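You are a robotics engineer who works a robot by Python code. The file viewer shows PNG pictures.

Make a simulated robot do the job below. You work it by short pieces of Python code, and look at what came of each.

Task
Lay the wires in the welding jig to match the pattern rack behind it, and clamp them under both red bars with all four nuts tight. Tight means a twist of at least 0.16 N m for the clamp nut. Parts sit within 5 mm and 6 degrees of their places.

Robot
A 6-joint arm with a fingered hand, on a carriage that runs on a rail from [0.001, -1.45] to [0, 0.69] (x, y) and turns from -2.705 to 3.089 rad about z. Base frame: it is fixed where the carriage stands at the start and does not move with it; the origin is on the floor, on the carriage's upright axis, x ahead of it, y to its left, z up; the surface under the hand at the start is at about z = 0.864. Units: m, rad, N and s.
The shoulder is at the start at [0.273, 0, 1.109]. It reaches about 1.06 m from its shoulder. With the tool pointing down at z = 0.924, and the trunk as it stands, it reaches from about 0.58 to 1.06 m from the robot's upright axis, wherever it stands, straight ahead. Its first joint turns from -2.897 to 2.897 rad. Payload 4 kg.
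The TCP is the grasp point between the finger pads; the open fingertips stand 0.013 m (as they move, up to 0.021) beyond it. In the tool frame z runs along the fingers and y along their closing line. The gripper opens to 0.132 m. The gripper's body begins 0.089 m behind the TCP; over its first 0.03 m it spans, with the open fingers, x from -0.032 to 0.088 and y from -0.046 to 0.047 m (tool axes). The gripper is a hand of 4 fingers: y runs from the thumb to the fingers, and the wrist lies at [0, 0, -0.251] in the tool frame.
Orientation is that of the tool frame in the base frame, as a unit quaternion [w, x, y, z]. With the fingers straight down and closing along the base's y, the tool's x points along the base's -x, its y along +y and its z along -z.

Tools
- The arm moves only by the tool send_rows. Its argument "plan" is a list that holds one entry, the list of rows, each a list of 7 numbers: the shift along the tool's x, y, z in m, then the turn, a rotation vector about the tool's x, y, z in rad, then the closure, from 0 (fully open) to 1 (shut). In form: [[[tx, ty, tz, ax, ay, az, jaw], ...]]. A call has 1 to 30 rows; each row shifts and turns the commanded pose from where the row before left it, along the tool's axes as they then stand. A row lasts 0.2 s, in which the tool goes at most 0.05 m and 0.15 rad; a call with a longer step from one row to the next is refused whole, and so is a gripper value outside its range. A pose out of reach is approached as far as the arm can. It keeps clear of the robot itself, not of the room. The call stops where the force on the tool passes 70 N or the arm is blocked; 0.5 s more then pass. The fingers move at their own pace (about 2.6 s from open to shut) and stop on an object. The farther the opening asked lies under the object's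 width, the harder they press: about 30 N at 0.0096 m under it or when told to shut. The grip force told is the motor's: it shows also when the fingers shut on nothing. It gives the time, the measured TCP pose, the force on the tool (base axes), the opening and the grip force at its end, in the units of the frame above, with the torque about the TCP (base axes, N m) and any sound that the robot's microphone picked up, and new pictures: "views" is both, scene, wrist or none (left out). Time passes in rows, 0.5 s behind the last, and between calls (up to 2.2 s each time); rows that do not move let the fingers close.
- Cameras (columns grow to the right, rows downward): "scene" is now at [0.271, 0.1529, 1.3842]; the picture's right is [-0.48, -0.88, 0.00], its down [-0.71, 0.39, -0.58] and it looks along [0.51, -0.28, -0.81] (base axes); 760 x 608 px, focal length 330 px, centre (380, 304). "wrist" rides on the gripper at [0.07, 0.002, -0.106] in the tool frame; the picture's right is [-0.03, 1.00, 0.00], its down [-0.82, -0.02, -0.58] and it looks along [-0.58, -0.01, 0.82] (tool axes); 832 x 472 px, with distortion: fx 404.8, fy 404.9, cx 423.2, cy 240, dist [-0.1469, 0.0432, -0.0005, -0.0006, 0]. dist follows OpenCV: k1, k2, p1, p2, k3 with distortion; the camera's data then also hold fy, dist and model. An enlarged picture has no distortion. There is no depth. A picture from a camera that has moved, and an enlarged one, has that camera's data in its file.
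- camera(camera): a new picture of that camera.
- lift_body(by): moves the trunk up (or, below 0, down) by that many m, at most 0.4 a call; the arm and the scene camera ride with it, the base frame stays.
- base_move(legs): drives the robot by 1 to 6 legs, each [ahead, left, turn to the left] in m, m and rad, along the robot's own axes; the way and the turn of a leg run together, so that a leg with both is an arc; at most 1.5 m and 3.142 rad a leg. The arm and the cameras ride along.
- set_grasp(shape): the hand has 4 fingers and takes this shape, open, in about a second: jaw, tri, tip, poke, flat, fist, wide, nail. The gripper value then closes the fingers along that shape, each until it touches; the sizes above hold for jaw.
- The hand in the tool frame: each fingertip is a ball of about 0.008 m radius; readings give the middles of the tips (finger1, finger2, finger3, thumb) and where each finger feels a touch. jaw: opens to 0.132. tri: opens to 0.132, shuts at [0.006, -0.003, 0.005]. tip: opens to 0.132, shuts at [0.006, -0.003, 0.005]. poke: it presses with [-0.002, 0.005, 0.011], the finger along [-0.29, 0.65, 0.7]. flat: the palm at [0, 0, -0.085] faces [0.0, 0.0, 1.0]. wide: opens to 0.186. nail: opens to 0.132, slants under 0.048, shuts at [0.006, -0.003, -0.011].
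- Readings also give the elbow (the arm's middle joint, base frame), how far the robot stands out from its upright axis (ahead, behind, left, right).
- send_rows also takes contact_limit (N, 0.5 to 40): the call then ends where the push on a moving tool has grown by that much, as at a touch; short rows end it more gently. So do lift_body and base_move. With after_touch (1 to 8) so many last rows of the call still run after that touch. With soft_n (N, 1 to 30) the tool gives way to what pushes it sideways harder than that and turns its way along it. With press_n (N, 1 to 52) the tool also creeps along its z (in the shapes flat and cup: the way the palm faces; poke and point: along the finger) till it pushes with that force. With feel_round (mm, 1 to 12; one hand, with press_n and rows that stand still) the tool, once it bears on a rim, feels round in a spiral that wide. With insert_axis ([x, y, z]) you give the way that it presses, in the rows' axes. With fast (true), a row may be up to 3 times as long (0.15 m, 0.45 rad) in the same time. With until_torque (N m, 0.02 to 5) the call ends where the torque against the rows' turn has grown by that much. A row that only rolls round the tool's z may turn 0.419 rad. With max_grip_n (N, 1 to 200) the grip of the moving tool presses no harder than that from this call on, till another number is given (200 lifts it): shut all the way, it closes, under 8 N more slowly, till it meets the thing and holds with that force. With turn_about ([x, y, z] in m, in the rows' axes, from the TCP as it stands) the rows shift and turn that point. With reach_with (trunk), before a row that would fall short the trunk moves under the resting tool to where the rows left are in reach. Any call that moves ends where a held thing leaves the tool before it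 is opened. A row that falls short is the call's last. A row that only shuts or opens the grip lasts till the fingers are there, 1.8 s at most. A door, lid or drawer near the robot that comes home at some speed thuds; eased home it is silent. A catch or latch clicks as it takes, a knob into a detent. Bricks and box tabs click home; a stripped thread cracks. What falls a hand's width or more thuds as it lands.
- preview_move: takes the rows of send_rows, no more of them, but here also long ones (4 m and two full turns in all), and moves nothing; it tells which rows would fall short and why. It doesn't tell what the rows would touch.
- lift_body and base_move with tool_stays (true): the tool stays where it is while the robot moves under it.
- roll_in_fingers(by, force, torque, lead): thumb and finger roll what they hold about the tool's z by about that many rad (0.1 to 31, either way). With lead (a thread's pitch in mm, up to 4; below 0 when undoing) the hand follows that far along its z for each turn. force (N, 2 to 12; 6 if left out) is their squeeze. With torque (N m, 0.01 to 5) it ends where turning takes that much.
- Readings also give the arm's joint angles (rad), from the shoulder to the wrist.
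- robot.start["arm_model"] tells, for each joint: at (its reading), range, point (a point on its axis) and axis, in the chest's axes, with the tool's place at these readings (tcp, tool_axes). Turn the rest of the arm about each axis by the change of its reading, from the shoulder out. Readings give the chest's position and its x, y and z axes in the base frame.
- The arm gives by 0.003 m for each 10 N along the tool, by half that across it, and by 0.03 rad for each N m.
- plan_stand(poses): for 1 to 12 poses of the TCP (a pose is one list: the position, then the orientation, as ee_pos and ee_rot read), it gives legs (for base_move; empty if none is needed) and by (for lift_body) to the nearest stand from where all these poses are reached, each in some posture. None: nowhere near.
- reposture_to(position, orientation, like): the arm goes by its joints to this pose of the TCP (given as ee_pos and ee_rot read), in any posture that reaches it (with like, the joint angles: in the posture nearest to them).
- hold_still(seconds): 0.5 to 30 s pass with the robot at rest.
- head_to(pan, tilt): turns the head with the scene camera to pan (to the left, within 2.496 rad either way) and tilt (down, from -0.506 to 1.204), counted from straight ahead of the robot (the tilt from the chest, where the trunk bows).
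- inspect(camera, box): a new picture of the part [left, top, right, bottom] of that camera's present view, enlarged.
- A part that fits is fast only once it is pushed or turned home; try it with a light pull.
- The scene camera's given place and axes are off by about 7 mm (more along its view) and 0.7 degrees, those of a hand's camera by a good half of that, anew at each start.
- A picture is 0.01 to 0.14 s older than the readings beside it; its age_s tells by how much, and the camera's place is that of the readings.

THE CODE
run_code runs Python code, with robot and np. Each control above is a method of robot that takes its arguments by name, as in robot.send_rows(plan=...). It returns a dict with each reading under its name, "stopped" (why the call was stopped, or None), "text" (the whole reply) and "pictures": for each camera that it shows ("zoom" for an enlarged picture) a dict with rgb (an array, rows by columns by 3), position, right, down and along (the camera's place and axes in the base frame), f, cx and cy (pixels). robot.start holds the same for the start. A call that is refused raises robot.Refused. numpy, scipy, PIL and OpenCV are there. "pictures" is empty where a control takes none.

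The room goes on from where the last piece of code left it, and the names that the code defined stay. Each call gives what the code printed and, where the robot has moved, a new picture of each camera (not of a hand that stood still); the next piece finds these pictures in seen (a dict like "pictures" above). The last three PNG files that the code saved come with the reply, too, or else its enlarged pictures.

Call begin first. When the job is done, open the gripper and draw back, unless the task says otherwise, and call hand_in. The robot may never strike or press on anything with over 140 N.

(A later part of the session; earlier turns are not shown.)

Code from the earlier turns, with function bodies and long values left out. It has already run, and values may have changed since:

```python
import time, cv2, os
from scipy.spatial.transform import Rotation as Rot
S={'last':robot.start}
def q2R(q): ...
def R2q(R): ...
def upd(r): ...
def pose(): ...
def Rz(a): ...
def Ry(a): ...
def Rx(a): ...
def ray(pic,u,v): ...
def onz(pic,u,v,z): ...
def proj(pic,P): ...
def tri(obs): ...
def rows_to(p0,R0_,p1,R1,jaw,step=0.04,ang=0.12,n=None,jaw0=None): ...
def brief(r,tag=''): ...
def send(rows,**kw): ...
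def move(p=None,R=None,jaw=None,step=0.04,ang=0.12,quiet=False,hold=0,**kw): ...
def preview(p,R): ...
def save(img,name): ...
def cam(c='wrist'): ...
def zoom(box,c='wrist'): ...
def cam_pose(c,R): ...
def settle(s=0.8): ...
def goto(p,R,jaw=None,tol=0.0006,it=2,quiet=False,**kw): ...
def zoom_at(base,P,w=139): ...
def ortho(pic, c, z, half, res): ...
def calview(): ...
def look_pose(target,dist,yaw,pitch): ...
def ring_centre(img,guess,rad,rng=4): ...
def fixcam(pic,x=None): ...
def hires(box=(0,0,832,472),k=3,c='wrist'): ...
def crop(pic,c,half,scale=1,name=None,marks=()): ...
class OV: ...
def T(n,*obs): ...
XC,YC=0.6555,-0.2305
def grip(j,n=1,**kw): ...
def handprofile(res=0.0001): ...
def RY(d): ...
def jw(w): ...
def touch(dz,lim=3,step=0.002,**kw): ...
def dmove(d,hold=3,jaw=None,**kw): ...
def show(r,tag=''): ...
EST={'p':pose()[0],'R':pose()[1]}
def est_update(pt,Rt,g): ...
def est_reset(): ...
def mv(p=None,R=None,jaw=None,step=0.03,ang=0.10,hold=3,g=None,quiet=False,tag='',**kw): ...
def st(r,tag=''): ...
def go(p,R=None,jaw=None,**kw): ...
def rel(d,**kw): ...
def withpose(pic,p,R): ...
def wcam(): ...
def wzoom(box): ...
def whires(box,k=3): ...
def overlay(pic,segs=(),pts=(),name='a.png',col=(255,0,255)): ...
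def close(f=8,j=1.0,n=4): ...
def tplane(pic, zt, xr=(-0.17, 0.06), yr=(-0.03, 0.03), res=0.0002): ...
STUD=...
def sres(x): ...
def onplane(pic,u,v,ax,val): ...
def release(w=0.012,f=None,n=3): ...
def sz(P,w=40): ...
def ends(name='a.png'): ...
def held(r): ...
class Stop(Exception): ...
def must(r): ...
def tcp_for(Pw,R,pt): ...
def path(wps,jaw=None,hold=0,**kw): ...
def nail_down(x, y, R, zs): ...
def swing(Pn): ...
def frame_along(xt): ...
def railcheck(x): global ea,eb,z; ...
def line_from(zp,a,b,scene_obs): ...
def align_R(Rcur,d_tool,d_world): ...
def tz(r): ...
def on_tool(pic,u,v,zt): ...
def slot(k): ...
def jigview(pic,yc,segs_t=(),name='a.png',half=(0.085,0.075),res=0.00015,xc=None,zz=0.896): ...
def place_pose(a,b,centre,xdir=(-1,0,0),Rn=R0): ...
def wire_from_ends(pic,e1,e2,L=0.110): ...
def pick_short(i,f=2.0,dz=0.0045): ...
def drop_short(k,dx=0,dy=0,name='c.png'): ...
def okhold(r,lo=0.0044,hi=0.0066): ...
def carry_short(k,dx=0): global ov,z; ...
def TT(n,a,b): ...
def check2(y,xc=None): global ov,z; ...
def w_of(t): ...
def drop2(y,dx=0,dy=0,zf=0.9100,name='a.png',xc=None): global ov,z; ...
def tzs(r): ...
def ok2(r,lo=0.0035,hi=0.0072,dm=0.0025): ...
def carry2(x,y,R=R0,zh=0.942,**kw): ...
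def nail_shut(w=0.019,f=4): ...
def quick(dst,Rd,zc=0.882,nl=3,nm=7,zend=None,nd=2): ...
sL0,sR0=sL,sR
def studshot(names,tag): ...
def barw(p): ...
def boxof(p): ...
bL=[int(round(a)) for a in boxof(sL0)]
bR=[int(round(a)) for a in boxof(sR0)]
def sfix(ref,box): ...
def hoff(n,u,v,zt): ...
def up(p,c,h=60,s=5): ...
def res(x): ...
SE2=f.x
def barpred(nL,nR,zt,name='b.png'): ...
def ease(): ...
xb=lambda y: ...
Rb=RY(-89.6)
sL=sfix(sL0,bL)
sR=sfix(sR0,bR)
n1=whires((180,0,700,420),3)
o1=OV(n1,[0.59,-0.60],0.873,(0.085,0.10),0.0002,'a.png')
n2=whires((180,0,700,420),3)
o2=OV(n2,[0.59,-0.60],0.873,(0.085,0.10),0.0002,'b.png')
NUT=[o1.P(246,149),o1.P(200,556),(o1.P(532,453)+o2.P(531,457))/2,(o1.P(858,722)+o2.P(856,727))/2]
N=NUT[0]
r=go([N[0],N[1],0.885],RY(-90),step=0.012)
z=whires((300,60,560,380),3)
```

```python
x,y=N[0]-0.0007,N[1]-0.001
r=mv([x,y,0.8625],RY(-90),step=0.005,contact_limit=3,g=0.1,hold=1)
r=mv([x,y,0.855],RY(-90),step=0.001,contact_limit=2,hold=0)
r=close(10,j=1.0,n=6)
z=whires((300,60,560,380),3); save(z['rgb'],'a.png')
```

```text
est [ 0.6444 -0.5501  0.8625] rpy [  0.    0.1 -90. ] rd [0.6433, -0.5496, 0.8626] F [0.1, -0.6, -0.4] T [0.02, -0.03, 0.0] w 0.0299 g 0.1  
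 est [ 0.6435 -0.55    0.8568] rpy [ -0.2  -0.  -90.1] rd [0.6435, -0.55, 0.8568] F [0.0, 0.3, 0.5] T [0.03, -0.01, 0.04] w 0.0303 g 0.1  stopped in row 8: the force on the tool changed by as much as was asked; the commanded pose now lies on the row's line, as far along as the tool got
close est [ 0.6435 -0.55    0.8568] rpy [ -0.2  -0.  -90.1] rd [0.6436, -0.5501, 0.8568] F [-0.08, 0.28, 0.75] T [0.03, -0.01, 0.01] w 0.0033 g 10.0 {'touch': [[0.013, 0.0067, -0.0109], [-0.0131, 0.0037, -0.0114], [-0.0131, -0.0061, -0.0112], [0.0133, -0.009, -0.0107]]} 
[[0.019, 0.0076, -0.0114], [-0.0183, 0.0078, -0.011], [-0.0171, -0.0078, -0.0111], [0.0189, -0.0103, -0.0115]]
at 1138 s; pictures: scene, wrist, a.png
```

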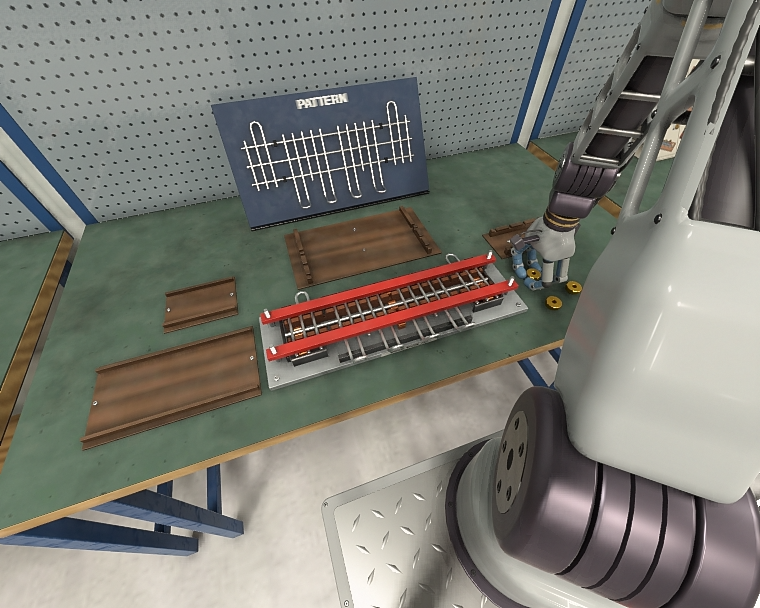

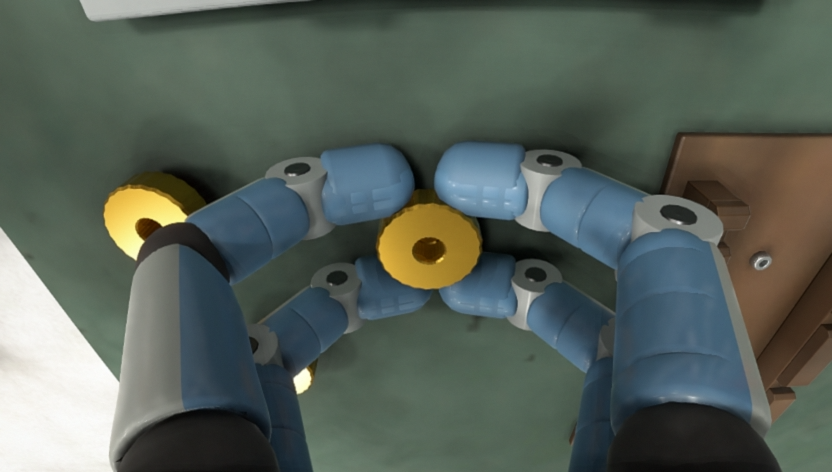

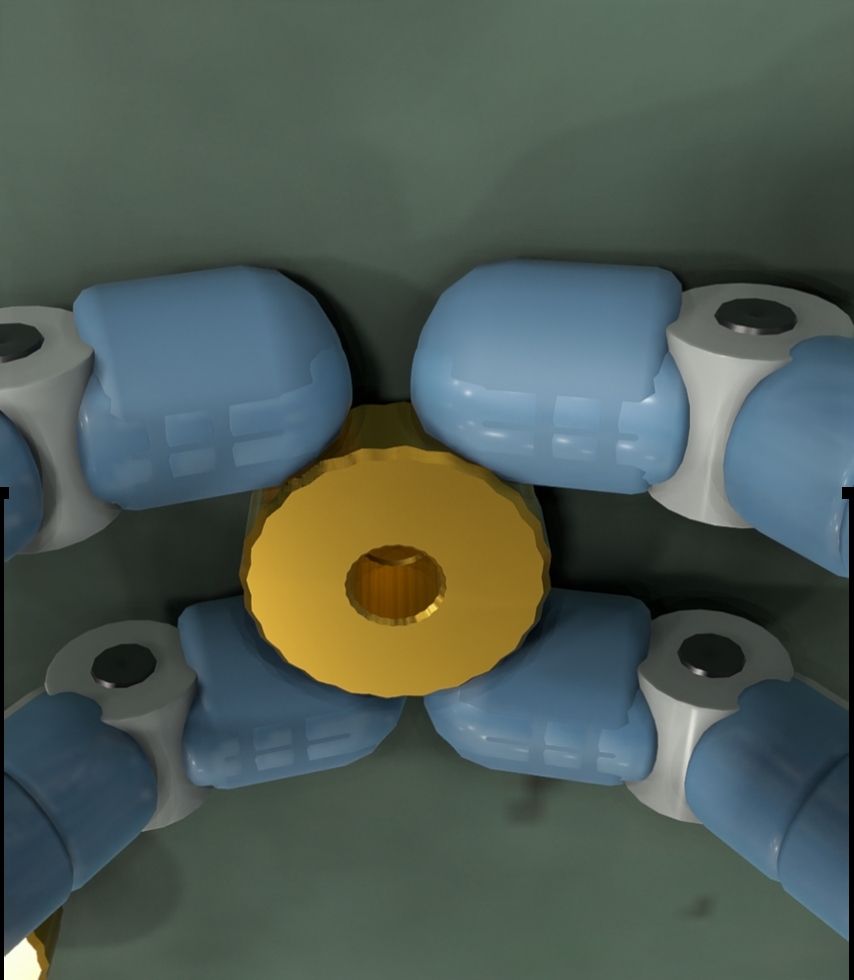

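```python
NOFF=0.8607-r['ee_pos'][2]; print(NOFF)
r=must(mv([x,y,0.90],RY(-90),step=0.008,hold=0))
r=must(mv([x,y,0.965],RY(-40),step=0.015,ang=0.12,hold=0,quiet=True))
P=STUD['BR']
r=must(mv([P[0],P[1],0.965],RY(40),step=0.02,ang=0.12,hold=0,quiet=True))
r=go([P[0],P[1],0.955],RY(40),step=0.01); print(r['fingertips']); print([l for l in r['text'].split('\n') if 'allow' in l or 'joint ang' in l])
z=whires((330,80,530,330),4); save(overlay(z,pts=[P,EST['p']+[0,0,NOFF+0.012]],name=None),'a.png')
sR=sfix(sR0,bR); save(sR['rgb'],'b.png')
```

```text
0.0039000000000000146
 est [ 0.6445 -0.5502  0.9   ] rpy [ -0.   0. -90.] rd [0.6445, -0.5502, 0.8999] F [0.1, -0.4, -0.5] T [-0.01, -0.01, 0.03] w 0.0012 g 9.5 {'touch': [[0.0138, 0.0054, -0.0119], [-0.0138, 0.0043, -0.0119], [-0.0149, -0.0032, -0.0116], [0.0137, -0.0066, -0.0107]]} 
 est [ 0.6952 -0.4617  0.955 ] rpy [ 0.  0. 40.] rd [0.695, -0.4614, 0.9549] F [0.04, 0.26, -0.51] T [0.01, 0.0, 0.0] w 0.0011 g 9.9 {'touch': [[0.0145, 0.0046, -0.0122], [-0.0151, 0.0045, -0.0115], [-0.0149, -0.0049, -0.0122], [0.014, -0.007, -0.011]]} 
[[0.017, 0.0069, -0.0116], [-0.0176, 0.0061, -0.0118], [-0.0179, -0.0065, -0.012], [0.0194, -0.0087, -0.0105]]
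['joint angles: [0.478, 0.428, 0.0, 2.054, 0.002, 0.66, -2.749]', "joints allow a turn about the tool's z of: [5.76, -0.175]"]
at 1146 s; pictures: scene, wrist, a.png, b.png
```

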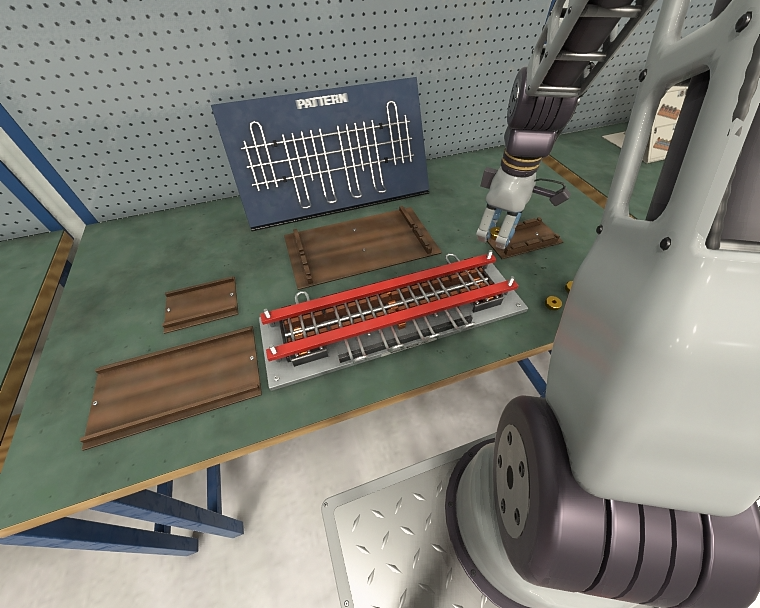

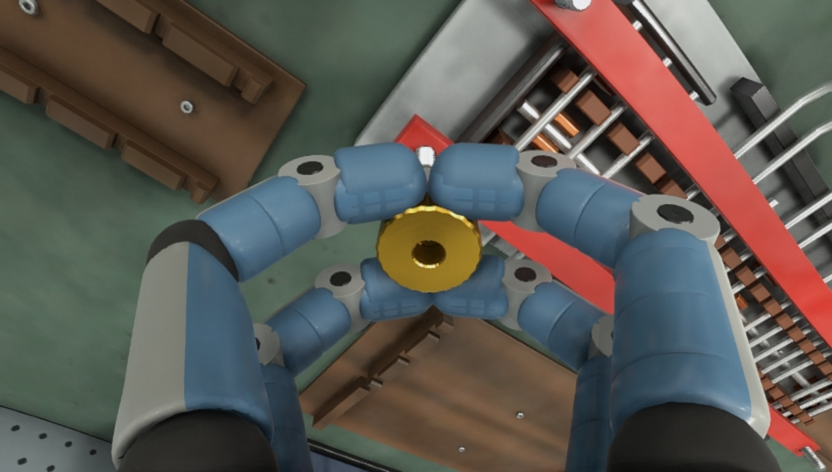

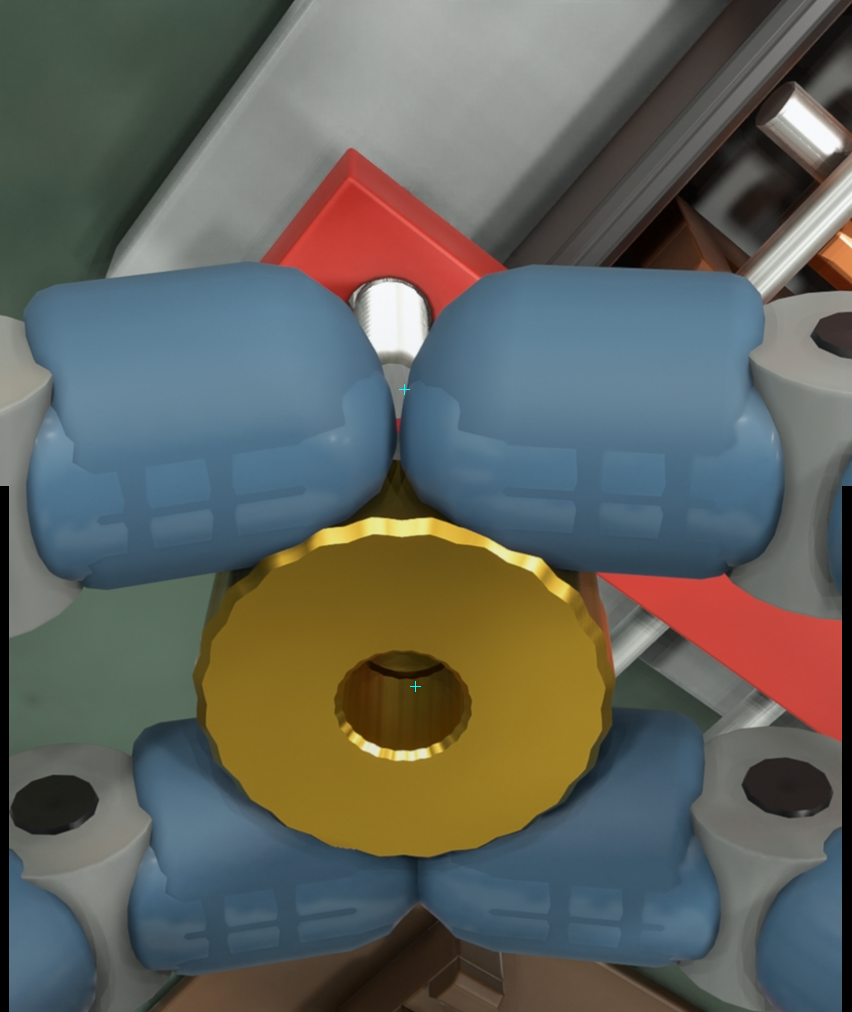

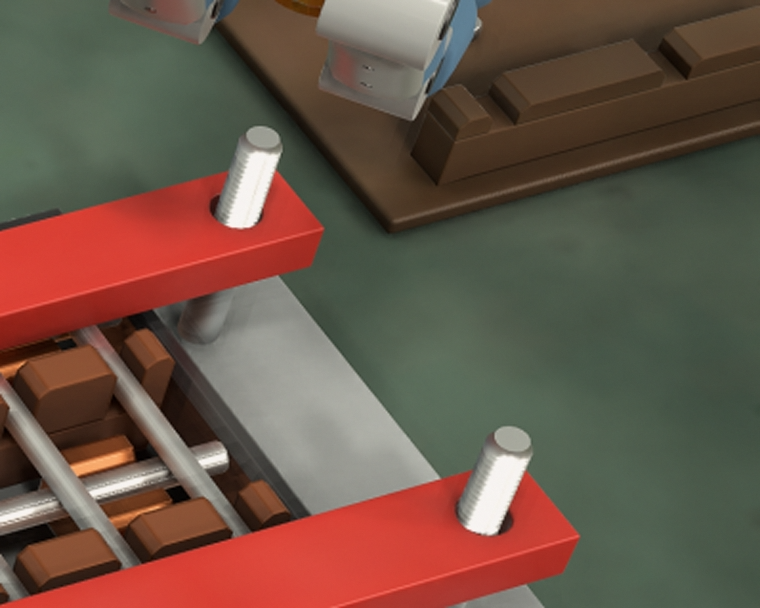

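```python
r=go([P[0],P[1],0.924],RY(40),step=0.008)
sA=sfix(sR0,bR)
r=mv([P[0],P[1],0.905],RY(40),step=0.001,contact_limit=3,hold=0,g=0); print(r['text'])
sR=sfix(sR0,bR); save(np.hstack([sA['rgb'],sR['rgb']]),'b.png')
z=whires((330,130,530,330),4); save(z['rgb'],'a.png')
```

```text
est [ 0.6953 -0.4617  0.9239] rpy [ 0.  0. 40.] rd [0.6957, -0.4613, 0.9236] F [-0.03, -0.11, -0.7] T [-0.01, -0.01, 0.01] w 0.0011 g 10.1 {'touch': [[0.0138, 0.0044, -0.0123], [-0.0149, 0.0038, -0.0123], [-0.0148, -0.0037, -0.0119], [0.015, -0.0068, -0.0106]]} 
 est [ 0.695  -0.4605  0.9162] rpy [ 0.   0.  40.1] rd [0.695, -0.4605, 0.9162] F [-0.2, -1.3, -0.3] T [0.02, -0.01, 0.01] w 0.0011 g 10.3 {'touch': [[0.0133, 0.0055, -0.0117], [-0.0152, 0.005, -0.0115], [-0.015, -0.0038, -0.0112], [0.0148, -0.0068, -0.0109]]} stopped in row 10: the force on the tool changed by as much as was asked; the commanded pose now lies on the row's line, as far along as the tool got
t: 1151.1
ee_pos: [0.695, -0.4605, 0.9162]
ee_rot: [0.0, -0.343, 0.939, 0.0]
contact_force: [-0.2, -1.3, -0.3]
wrist_torque: [0.02, -0.01, 0.01]
gripper_width: 0.0011
grasp_force: 10.3
shape: nail
fingertips: [[0.017, 0.0069, -0.0116], [-0.0176, 0.0061, -0.0118], [-0.0179, -0.0065, -0.012], [0.0194, -0.0087, -0.0105]]
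touch: [[0.0133, 0.0055, -0.0117], [-0.0152, 0.005, -0.0115], [-0.015, -0.0038, -0.0112], [0.0148, -0.0068, -0.0109]]
joint angles: [0.478, 0.499, 0.0, 2.07, 0.002, 0.572, -2.749]
elbow: [0.4831, -0.3503, 1.4612]
joints allow a turn about the tool's z of: [5.76, -0.175]
trunk travel left (down, up): [-0.425, 0.203]
robot x, y, heading: [0.0044, -0.245, 0.012]
stands out: [0.758, 0.3, 1.164, 1.436]
chest position: [0.2727, -0.2436, 1.1094]
chest axes: [[1.0, 0.0028, 0.0], [-0.0028, 1.0, 0.0], [0.0, 0.0, 1.0]]
head pan, tilt: [-0.349, 0.901]
stopped in row 10: the force on the tool changed by as much as was asked; the commanded pose now lies on the row's line, as far along as the tool got
at 1151 s; pictures: scene, wrist, b.png, a.png
```

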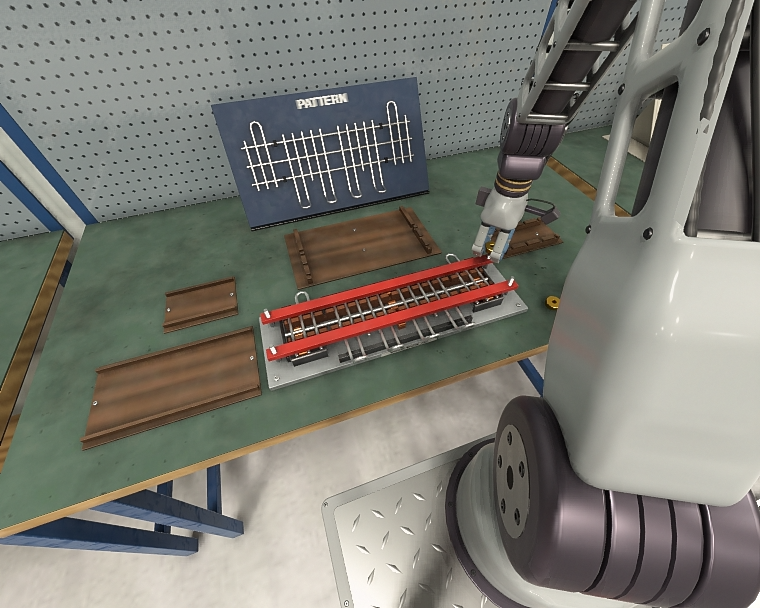

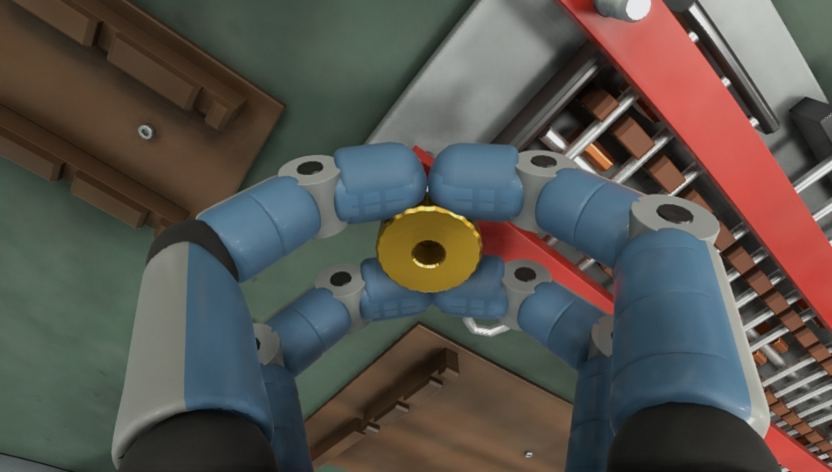

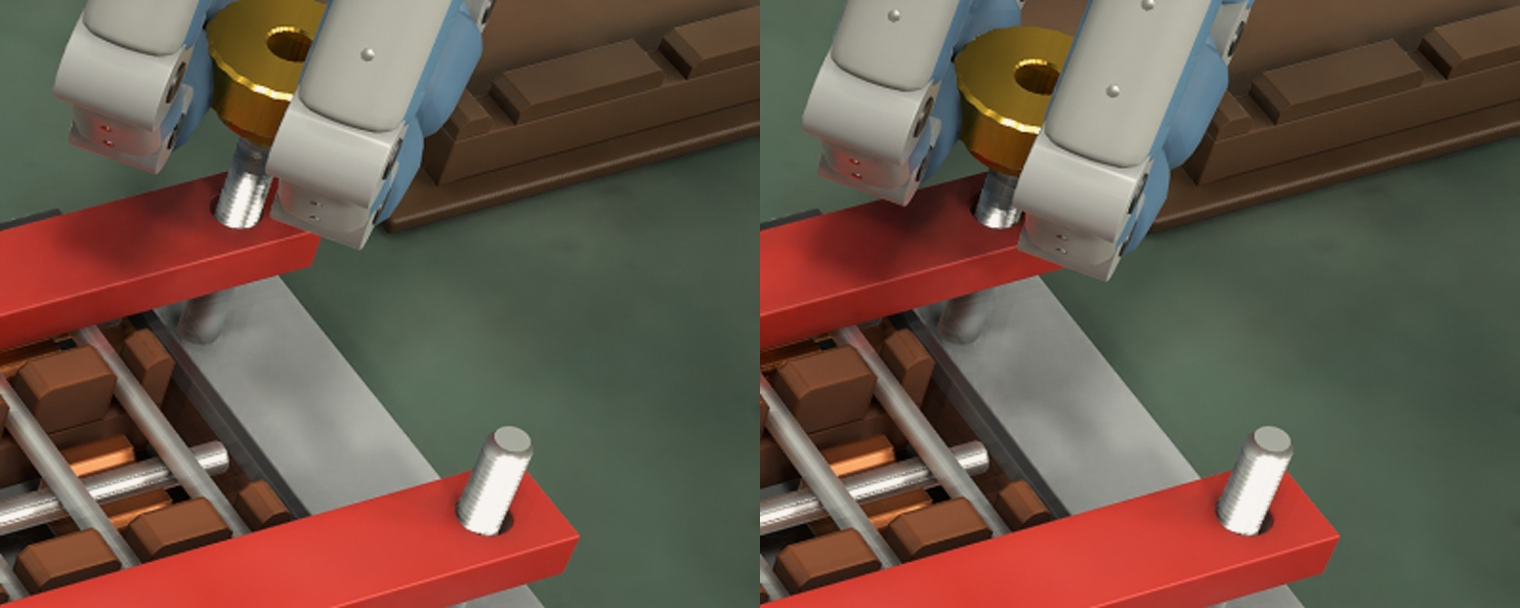

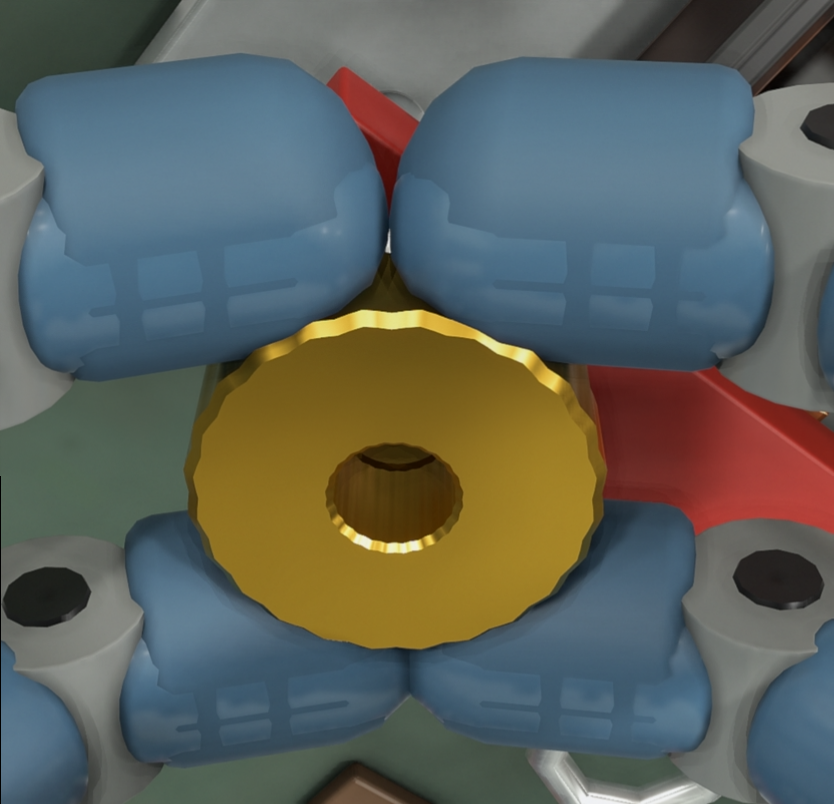

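```python
hoff('BR',279,76,0.9321); hoff('BR',289,44,0.9236+0.0159)
r=mv([P[0],P[1],0.9162],RY(40),step=0.001,hold=2,g=0)
r=mv([P[0],P[1],0.905],RY(40),step=0.0008,contact_limit=3,hold=0,g=0)
r=send([[0,0,0,0,0,0,1.0]]*5,press_n=3); est_reset(); st(r)
sR=sfix(sR0,bR); save(sR['rgb'],'b.png')
z=whires((330,130,530,330),4); save(z['rgb'],'a.png')
```

```text
BR dx,dy mm [ 4.12 -2.74] per +1mm z [-0.9   0.84]
BR dx,dy mm [ 4.26 -2.7 ] per +1mm z [-0.92  0.85]
 est [ 0.6952 -0.4618  0.9162] rpy [ 0.  0. 40.] rd [0.6959, -0.4607, 0.9157] F [-0.47, 0.14, -0.77] T [-0.06, -0.02, 0.0] w 0.001 g 10.1 {'touch': [[0.0142, 0.0047, -0.0122], [-0.0149, 0.0039, -0.0121], [-0.0154, -0.0044, -0.0116], [0.0148, -0.0074, -0.0119]]} 
 est [ 0.6957 -0.4612  0.9055] rpy [ 0.   0.1 39.6] rd [0.6957, -0.4612, 0.9055] F [-1.0, -0.1, -1.7] T [0.0, -0.04, -0.04] w 0.0 g 9.9 {'touch': [[0.0131, 0.0042, -0.0112], [-0.0145, 0.0036, -0.011], [-0.0144, -0.0033, -0.0118], [0.0138, -0.0075, -0.011]]} stopped in row 14: the force on the tool changed by as much as was asked; the commanded pose now lies on the row's line, as far along as the tool got
 est [ 0.6946 -0.4622  0.9046] rpy [ 0.   0.  39.6] rd [0.6946, -0.4622, 0.9046] F [-0.6, 2.54, 2.43] T [0.01, -0.03, -0.06] w 0.0 g 9.7 {'touch': [[0.014, 0.0041, -0.0118], [-0.015, 0.0034, -0.0105], [-0.0149, -0.0033, -0.0111], [0.0143, -0.0061, -0.0124]]}
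at 1157 s; pictures: scene, wrist, b.png, a.png
```

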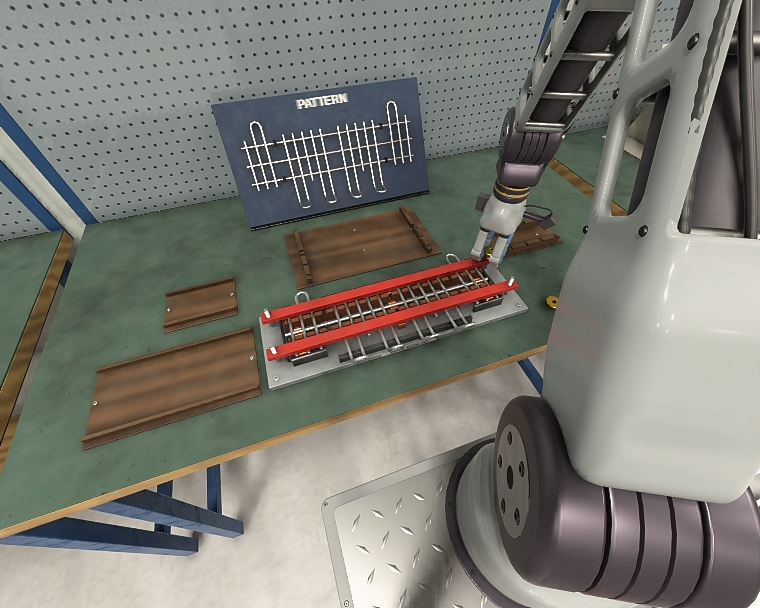

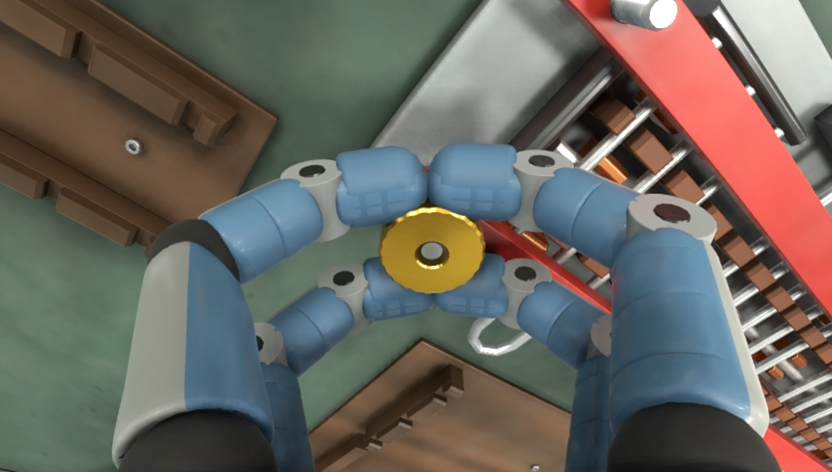

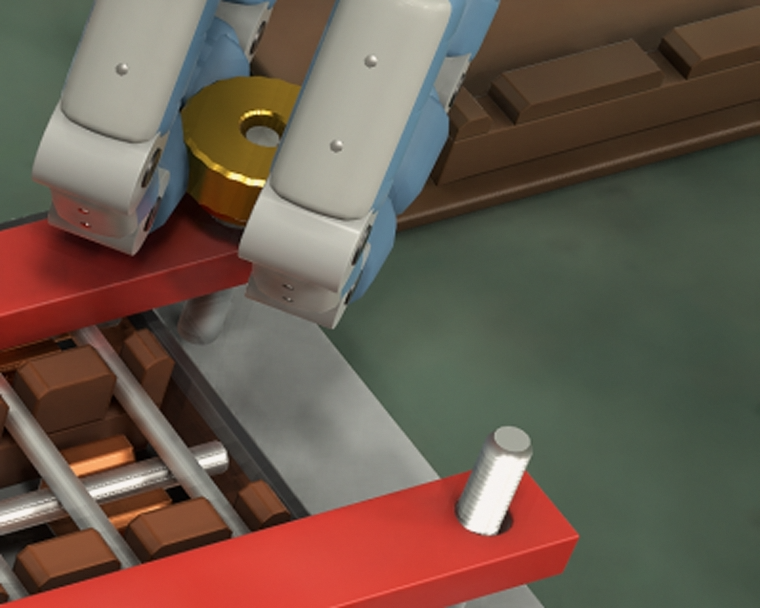

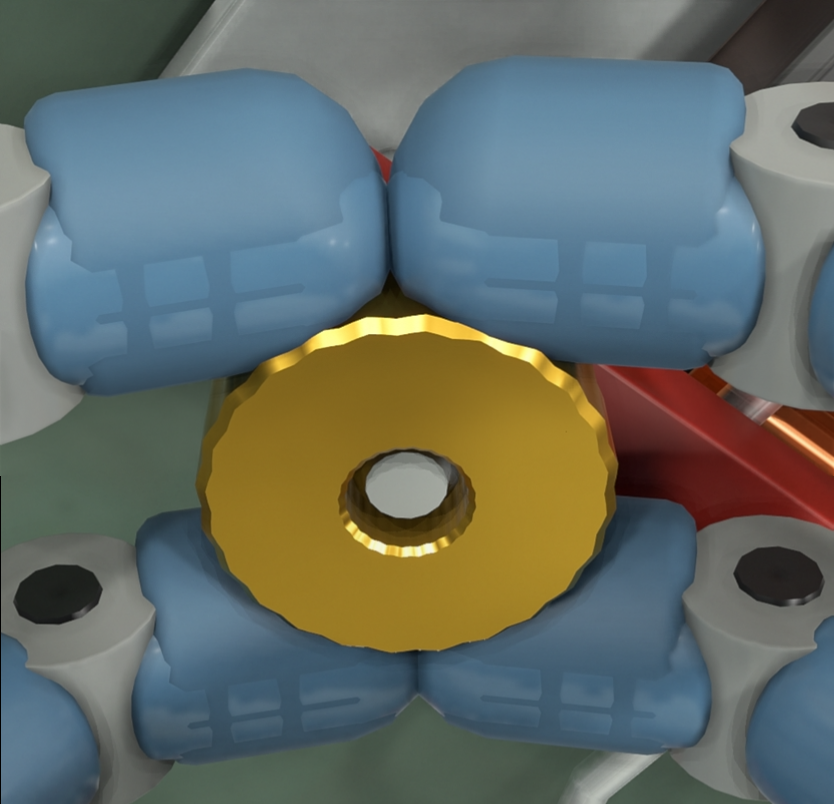

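```python
def zroom(r):
    for l in r['text'].split('\n'):
        if 'joints allow' in l: return eval(l.split(':')[-1])
def snd(r):
    ks=('t:','ee_','contact_force','mean force','wrist_torque','gripper_width','grasp_force','shape','fingertips','touch','joint','elbow','trunk','robot x','stands out','chest','head pan')
    return [l for l in r['text'].split('\n') if not l.startswith(ks)]
def yawof(r): 
    q=r['ee_rot']; R=Rot.from_quat([q[1],q[2],q[3],q[0]]).as_matrix(); return np.degrees(np.arctan2(-R[1,0],-R[0,0]))
def lg(r,tag=''):
    print(tag,'p',r['ee_pos'],'j7',r['joint angles'][6] if 'joint angles' in r else [l for l in r['text'].split('\n') if 'joint ang' in l][0][-8:],'F',r.get('mean force',r['contact_force']),'T',r['wrist_torque'],'w',r['gripper_width'],'g',r['grasp_force'],'tz',tz(r) if 'touch' in r else None,snd(r) or '')
def turn(a,da=0.2,hold=0,shift=None,**kw):
    n=max(1,int(np.ceil(abs(a)/da))); rows=[[0,0,0,0,0,a/n,S['jaw']]]*n+[[0,0,0,0,0,0,S['jaw']]]*hold
    if shift is not None: rows=[list(map(float,pose()[1].T@np.array(shift)))+[0,0,0,S['jaw']]]+rows
    r=send(rows,**kw); return r
print(list(S['last'].keys()))
r=turn(0.7,shift=[0,0.0007,0],press_n=3,until_torque=0.15); lg(r)
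for i in range(4):
    if r['stopped']: break
    r=turn(1.2,press_n=3,until_torque=0.15); lg(r)
est_reset(); print(zroom(r))
sR=sfix(sR0,bR); save(sR['rgb'],'b.png')
z=whires((330,130,530,330),4); save(z['rgb'],'a.png')
```

```text
['stopped', 'text', 't', 'ee_pos', 'ee_rot', 'contact_force', 'mean force', 'wrist_torque', 'gripper_width', 'grasp_force', 'shape', 'fingertips', 'touch', 'joint angles', 'elbow', "joints allow a turn about the tool's z of", 'trunk travel left (down, up)', 'robot x, y, heading', 'stands out', 'chest position', 'chest axes', 'head pan, tilt', 'pictures']
 p [0.6948, -0.4618, 0.9044] j7 -2.04 F [0.2, 1.7, 1.5] T [-0.01, -0.01, 0.03] w 0.0 g 9.6 tz [-0.0113  4.    ] 
 p [0.6963, -0.4612, 0.9034] j7 -0.829 F [3.0, -1.2, 2.8] T [-0.04, 0.06, 0.05] w 0.0 g 9.9 tz [-0.0113  4.    ] 
 p [0.6955, -0.4627, 0.9041] j7 0.367 F [1.7, -3.1, 3.1] T [0.0, 0.08, 0.06] w 0.0 g 9.6 tz [-0.0112  4.    ] 
 p [0.6954, -0.4618, 0.9036] j7 1.548 F [-2.0, -4.1, 2.9] T [0.07, -0.02, 0.0] w 0.0 g 10.5 tz [-0.011  4.   ] 
 p [0.695, -0.4613, 0.9034] j7 2.766 F [-3.8, -3.6, 4.2] T [0.08, -0.05, 0.02] w 0.0 g 10.3 tz [-0.0106  4.    ] 
[0.175, -5.76]
at 1165 s; pictures: scene, wrist, b.png, a.png
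```

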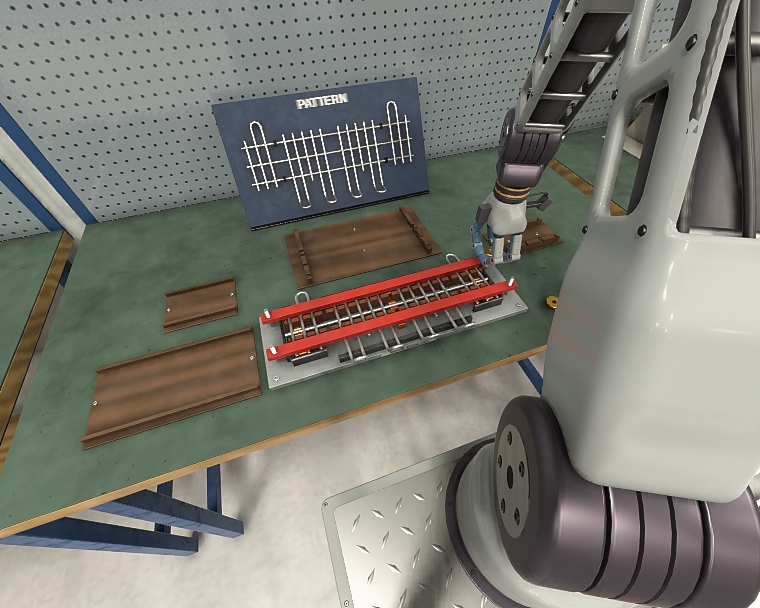

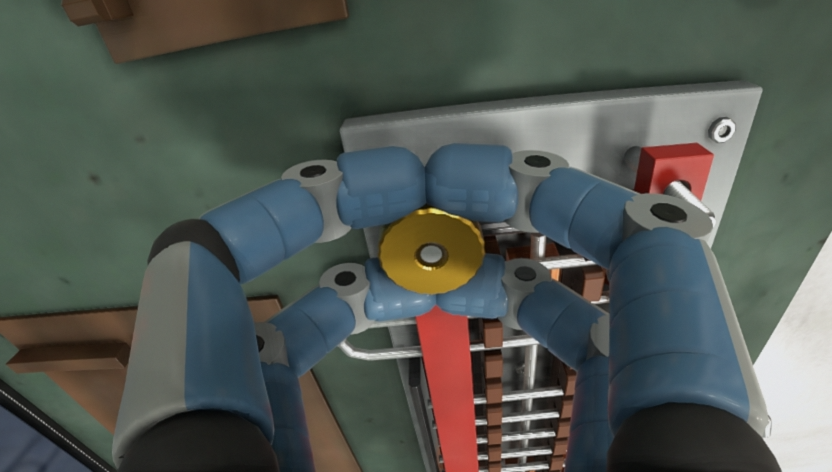

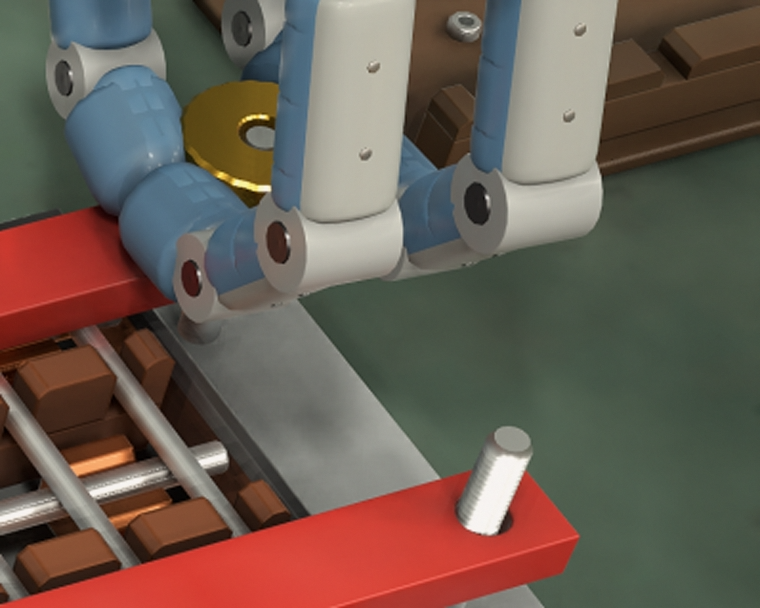

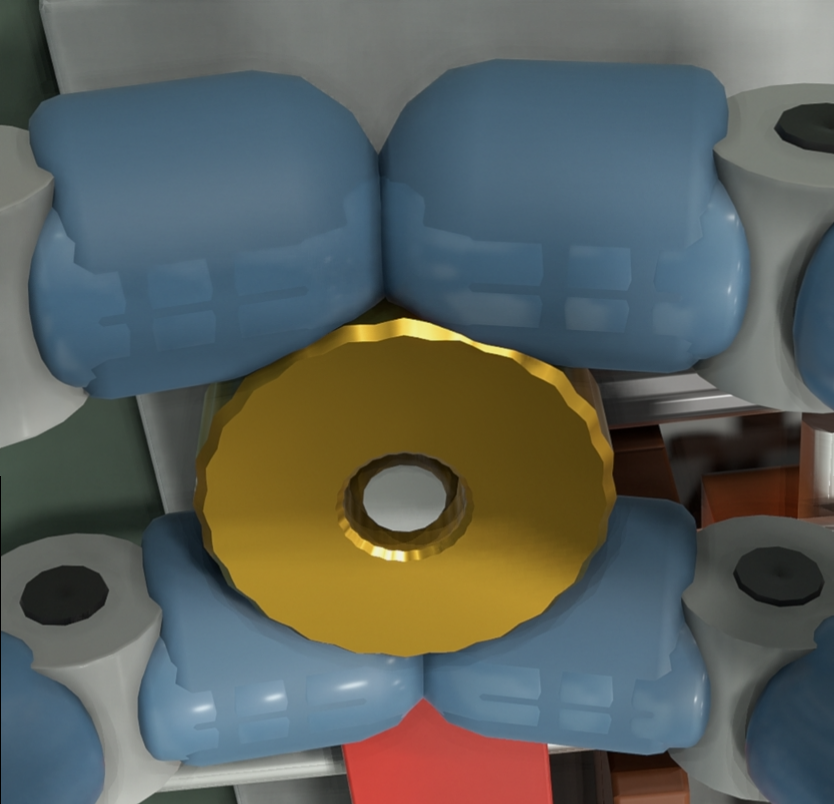

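```python
def rewind(P,z,margin=0.15,w=0.03):
    r=send([[0,0,0,0,0,0,jw(w)]]*3)
    a=zroom(r)[1]+margin
    r=turn(a,da=0.41,hold=1); 
    if r['stopped']: raise Stop(r['stopped'])
    est_reset(); yw=yawof(r)
    r=mv([P[0],P[1],z],RY(yw),step=0.003,hold=2,g=0,quiet=True)
    return r
def stroke(P,z,a=5.5,f=8,tq=0.12,da=0.3,press=2):
    r=rewind(P,z)
    r=send([[0,0,0,0,0,0,1.0]]*3,max_grip_n=f); lg(r,'grip')
    a=min(a,zroom(r)[0]-0.1); j0=r['joint angles'][6]
    r=turn(a,da=da,press_n=press,until_torque=tq); lg(r,'turned %.2f'%(r['joint angles'][6]-j0)); est_reset()
    return r
PB=np.array([0.6952,-0.4617]); ims=[]
for i in range(3):
    r=stroke(PB,0.9035)
    ims.append(wzoom((380,200,480,300))['rgb'])
    if r['stopped']: break
save(np.hstack([cv2.resize(i,(400,400)) for i in ims]),'a.png')
r=send([[0,0,0,0,0,0,jw(0.03)]]*3); r=mv(EST['p']+[0,0,0.06],step=0.012,quiet=True)
sR=sfix(sR0,bR); save(sR['rgb'],'b.png')
```

```text
grip p [0.6967, -0.4624, 0.9019] j7 -2.869 F [0.02, 0.6, 0.05] T [0.0, -0.04, 0.0] w 0.0051 g 8.2 tz [-0.0116  4.    ] 
turned 5.52 p [0.6941, -0.4618, 0.902] j7 2.649 F [-1.5, 1.7, 3.1] T [-0.02, -0.05, 0.03] w 0.0002 g 8.0 tz [-0.0116  4.    ] 
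grip p [0.6951, -0.4617, 0.9031] j7 -2.791 F [0.19, 0.18, 0.28] T [0.01, 0.0, 0.07] w 0.0022 g 8.3 tz [-0.0115  4.    ] 
turned 5.51 p [0.6948, -0.461, 0.9] j7 2.721 F [-0.5, 1.8, 2.6] T [0.0, -0.01, 0.02] w 0.002 g 8.1 tz [-0.0118  4.    ] 
Traceback (most recent call last):
  File "code170", line 17, in <module>
    r=stroke(PB,0.9035)
  File "code170", line 10, in stroke
    r=rewind(P,z)
  File "code170", line 5, in rewind
    if r['stopped']: raise Stop(r['stopped'])
                     ^^^^^^^^^^^^^^^^^^^^^^^^
Stop: stopped in row 6: the force on the tool passed its limit at 78 N (the readings are from after the stop); the commanded pose is now the measured one
at 1193 s; hardest force stop 78 N; pictures: scene, wrist, 1940_zoom.png, 1946_zoom.png
```

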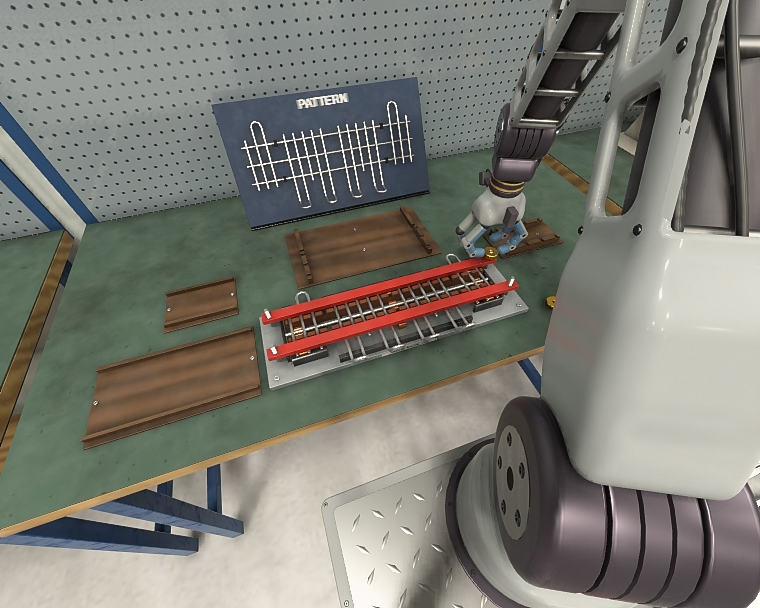

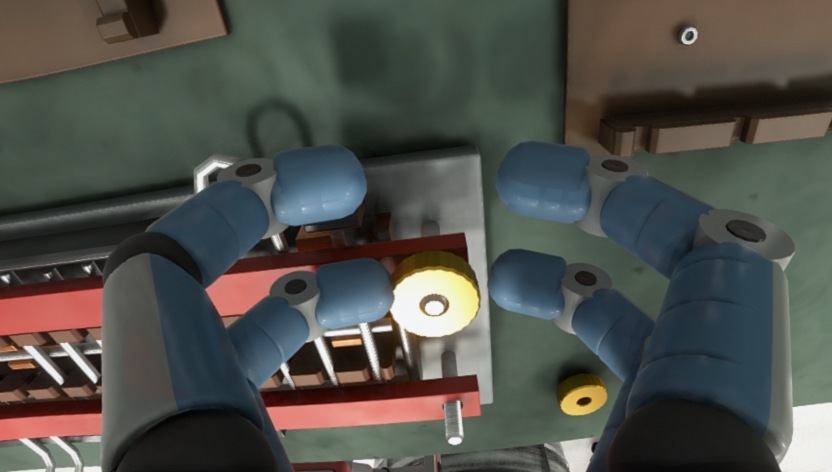

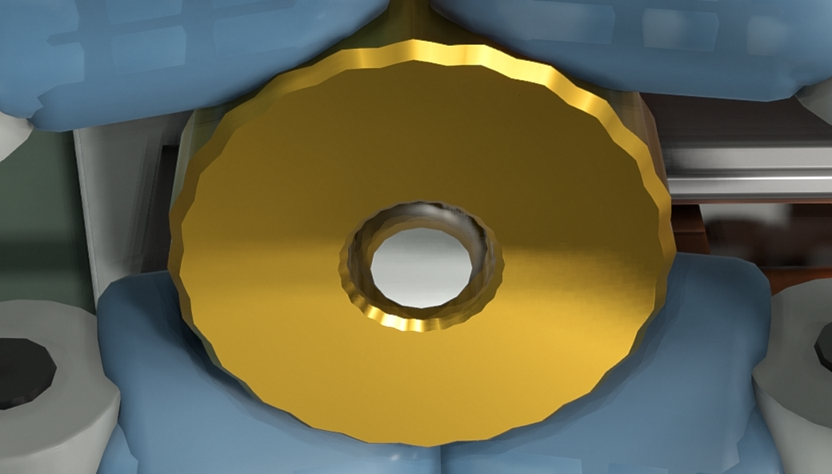

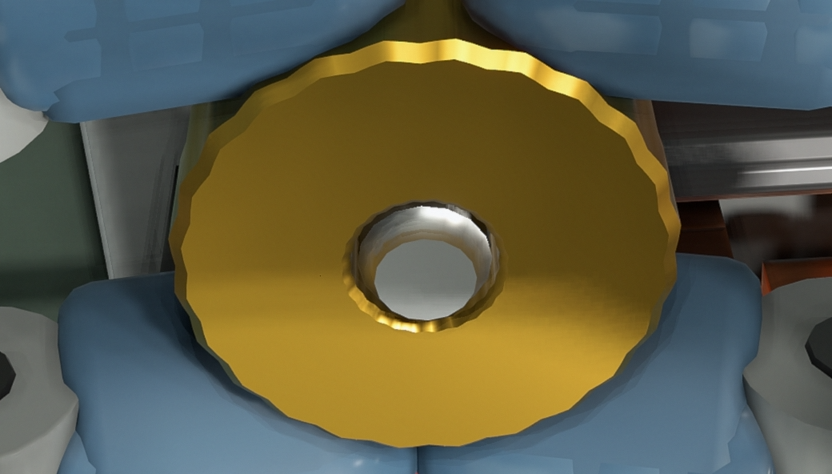

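```python
print(S['last']['text']); est_reset()
sR=sfix(sR0,bR); sL=sfix(sL0,bL); save(np.hstack([sL['rgb'],sR['rgb']]),'b.png')
z=whires((300,130,600,400),3); save(z['rgb'],'a.png')
```

```text
t: 1193.3
ee_pos: [0.7202, -0.4658, 0.9083]
ee_rot: [0.008, 0.998, -0.063, 0.022]
contact_force: [0.4, 2.9, -1.4]
wrist_torque: [-0.04, -0.04, -0.06]
gripper_width: 0.035
grasp_force: 0.0
shape: nail
fingertips: [[0.0179, 0.0265, -0.0114], [-0.0173, 0.0263, -0.0102], [-0.0183, -0.0203, -0.0139], [0.0188, -0.0262, -0.0098]]
touch: [-, -, [-0.019, -0.014, -0.0141], -]
joint angles: [0.466, 0.539, 0.0, 2.033, 0.005, 0.525, 1.232]
elbow: [0.5, -0.3552, 1.4538]
joints allow a turn about the tool's z of: [1.745, -4.189]
trunk travel left (down, up): [-0.425, 0.204]
robot x, y, heading: [0.0044, -0.2449, 0.012]
stands out: [0.809, 0.3, 1.164, 1.437]
chest position: [0.2723, -0.2433, 1.1097]
chest axes: [[1.0, 0.0035, 0.0002], [-0.0035, 1.0, 0.0], [-0.0002, 0.0, 1.0]]
head pan, tilt: [-0.349, 0.901]
stops so far: 1, the hardest at 78 N
stopped in row 6: the force on the tool passed its limit at 78 N (the readings are from after the stop); the commanded pose is now the measured one
at 1193 s; pictures: b.png, a.png
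```

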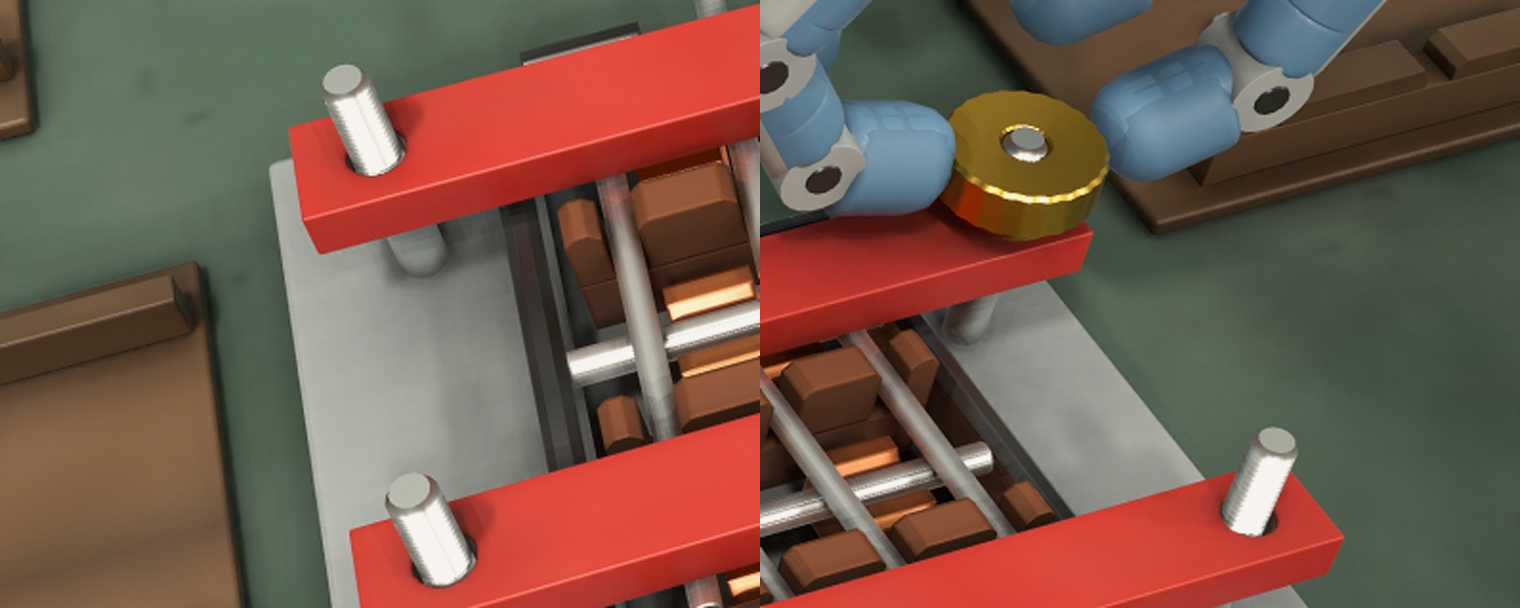

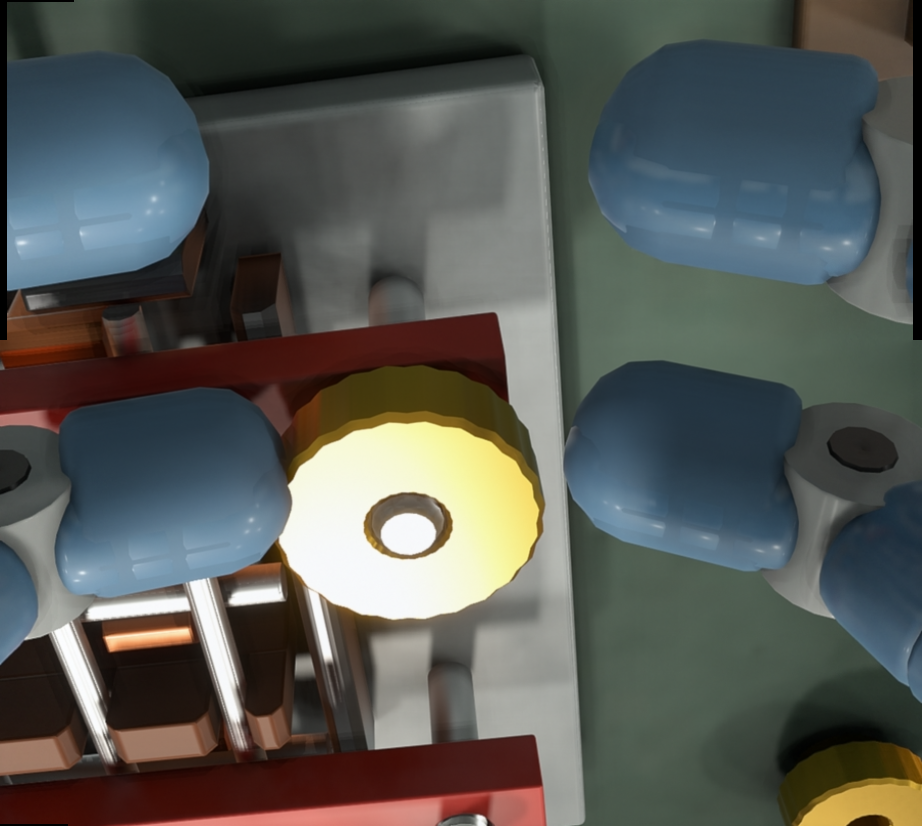

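```python
r=mv(EST['p']+[0.002,0.003,0.01],step=0.003,contact_limit=8,hold=1)
r=mv([0.70,-0.462,0.97],RY(-173),step=0.012,hold=2)
r=mv([0.76,-0.56,1.02],RY(-90),step=0.03,ang=0.12,hold=2)
def sz2(P,w=40):
    s_=cam('scene'); u,v=proj(fixcam(s_,SE2),P)[0]
    return fixcam(zoom([u-w,v-w*0.8,u+w,v+w*0.8],'scene'),SE2)
save(sz2([XC,YC+0.13,0.89],75)['rgb'],'a.png'); save(sz2([XC,YC-0.13,0.89],65)['rgb'],'b.png'); save(sz2(STUD['BR']-[0,0,0.01],16)['rgb'],'c.png')
```

```text
est [ 0.7223 -0.4627  0.9178] rpy [  0.7   2.5 173.1] rd [0.7227, -0.4625, 0.9162] F [-0.6, 0.1, -0.4] T [0.01, 0.03, -0.03] w 0.0291 g 0.1  
 est [ 0.7006 -0.462   0.9684] rpy [  -0.1   -0.1 -172.4] rd [0.701, -0.462, 0.9673] F [-0.08, 0.3, -0.12] T [-0.01, 0.01, -0.02] w 0.0291 g 0.1  
 est [ 0.7601 -0.5603  1.0198] rpy [ -0.    0.1 -89.6] rd [0.7601, -0.5605, 1.0197] F [-0.19, -0.56, 0.49] T [-0.02, -0.01, 0.03] w 0.0291 g 0.0
at 1200 s; pictures: scene, wrist, a.png, b.png, c.png
```

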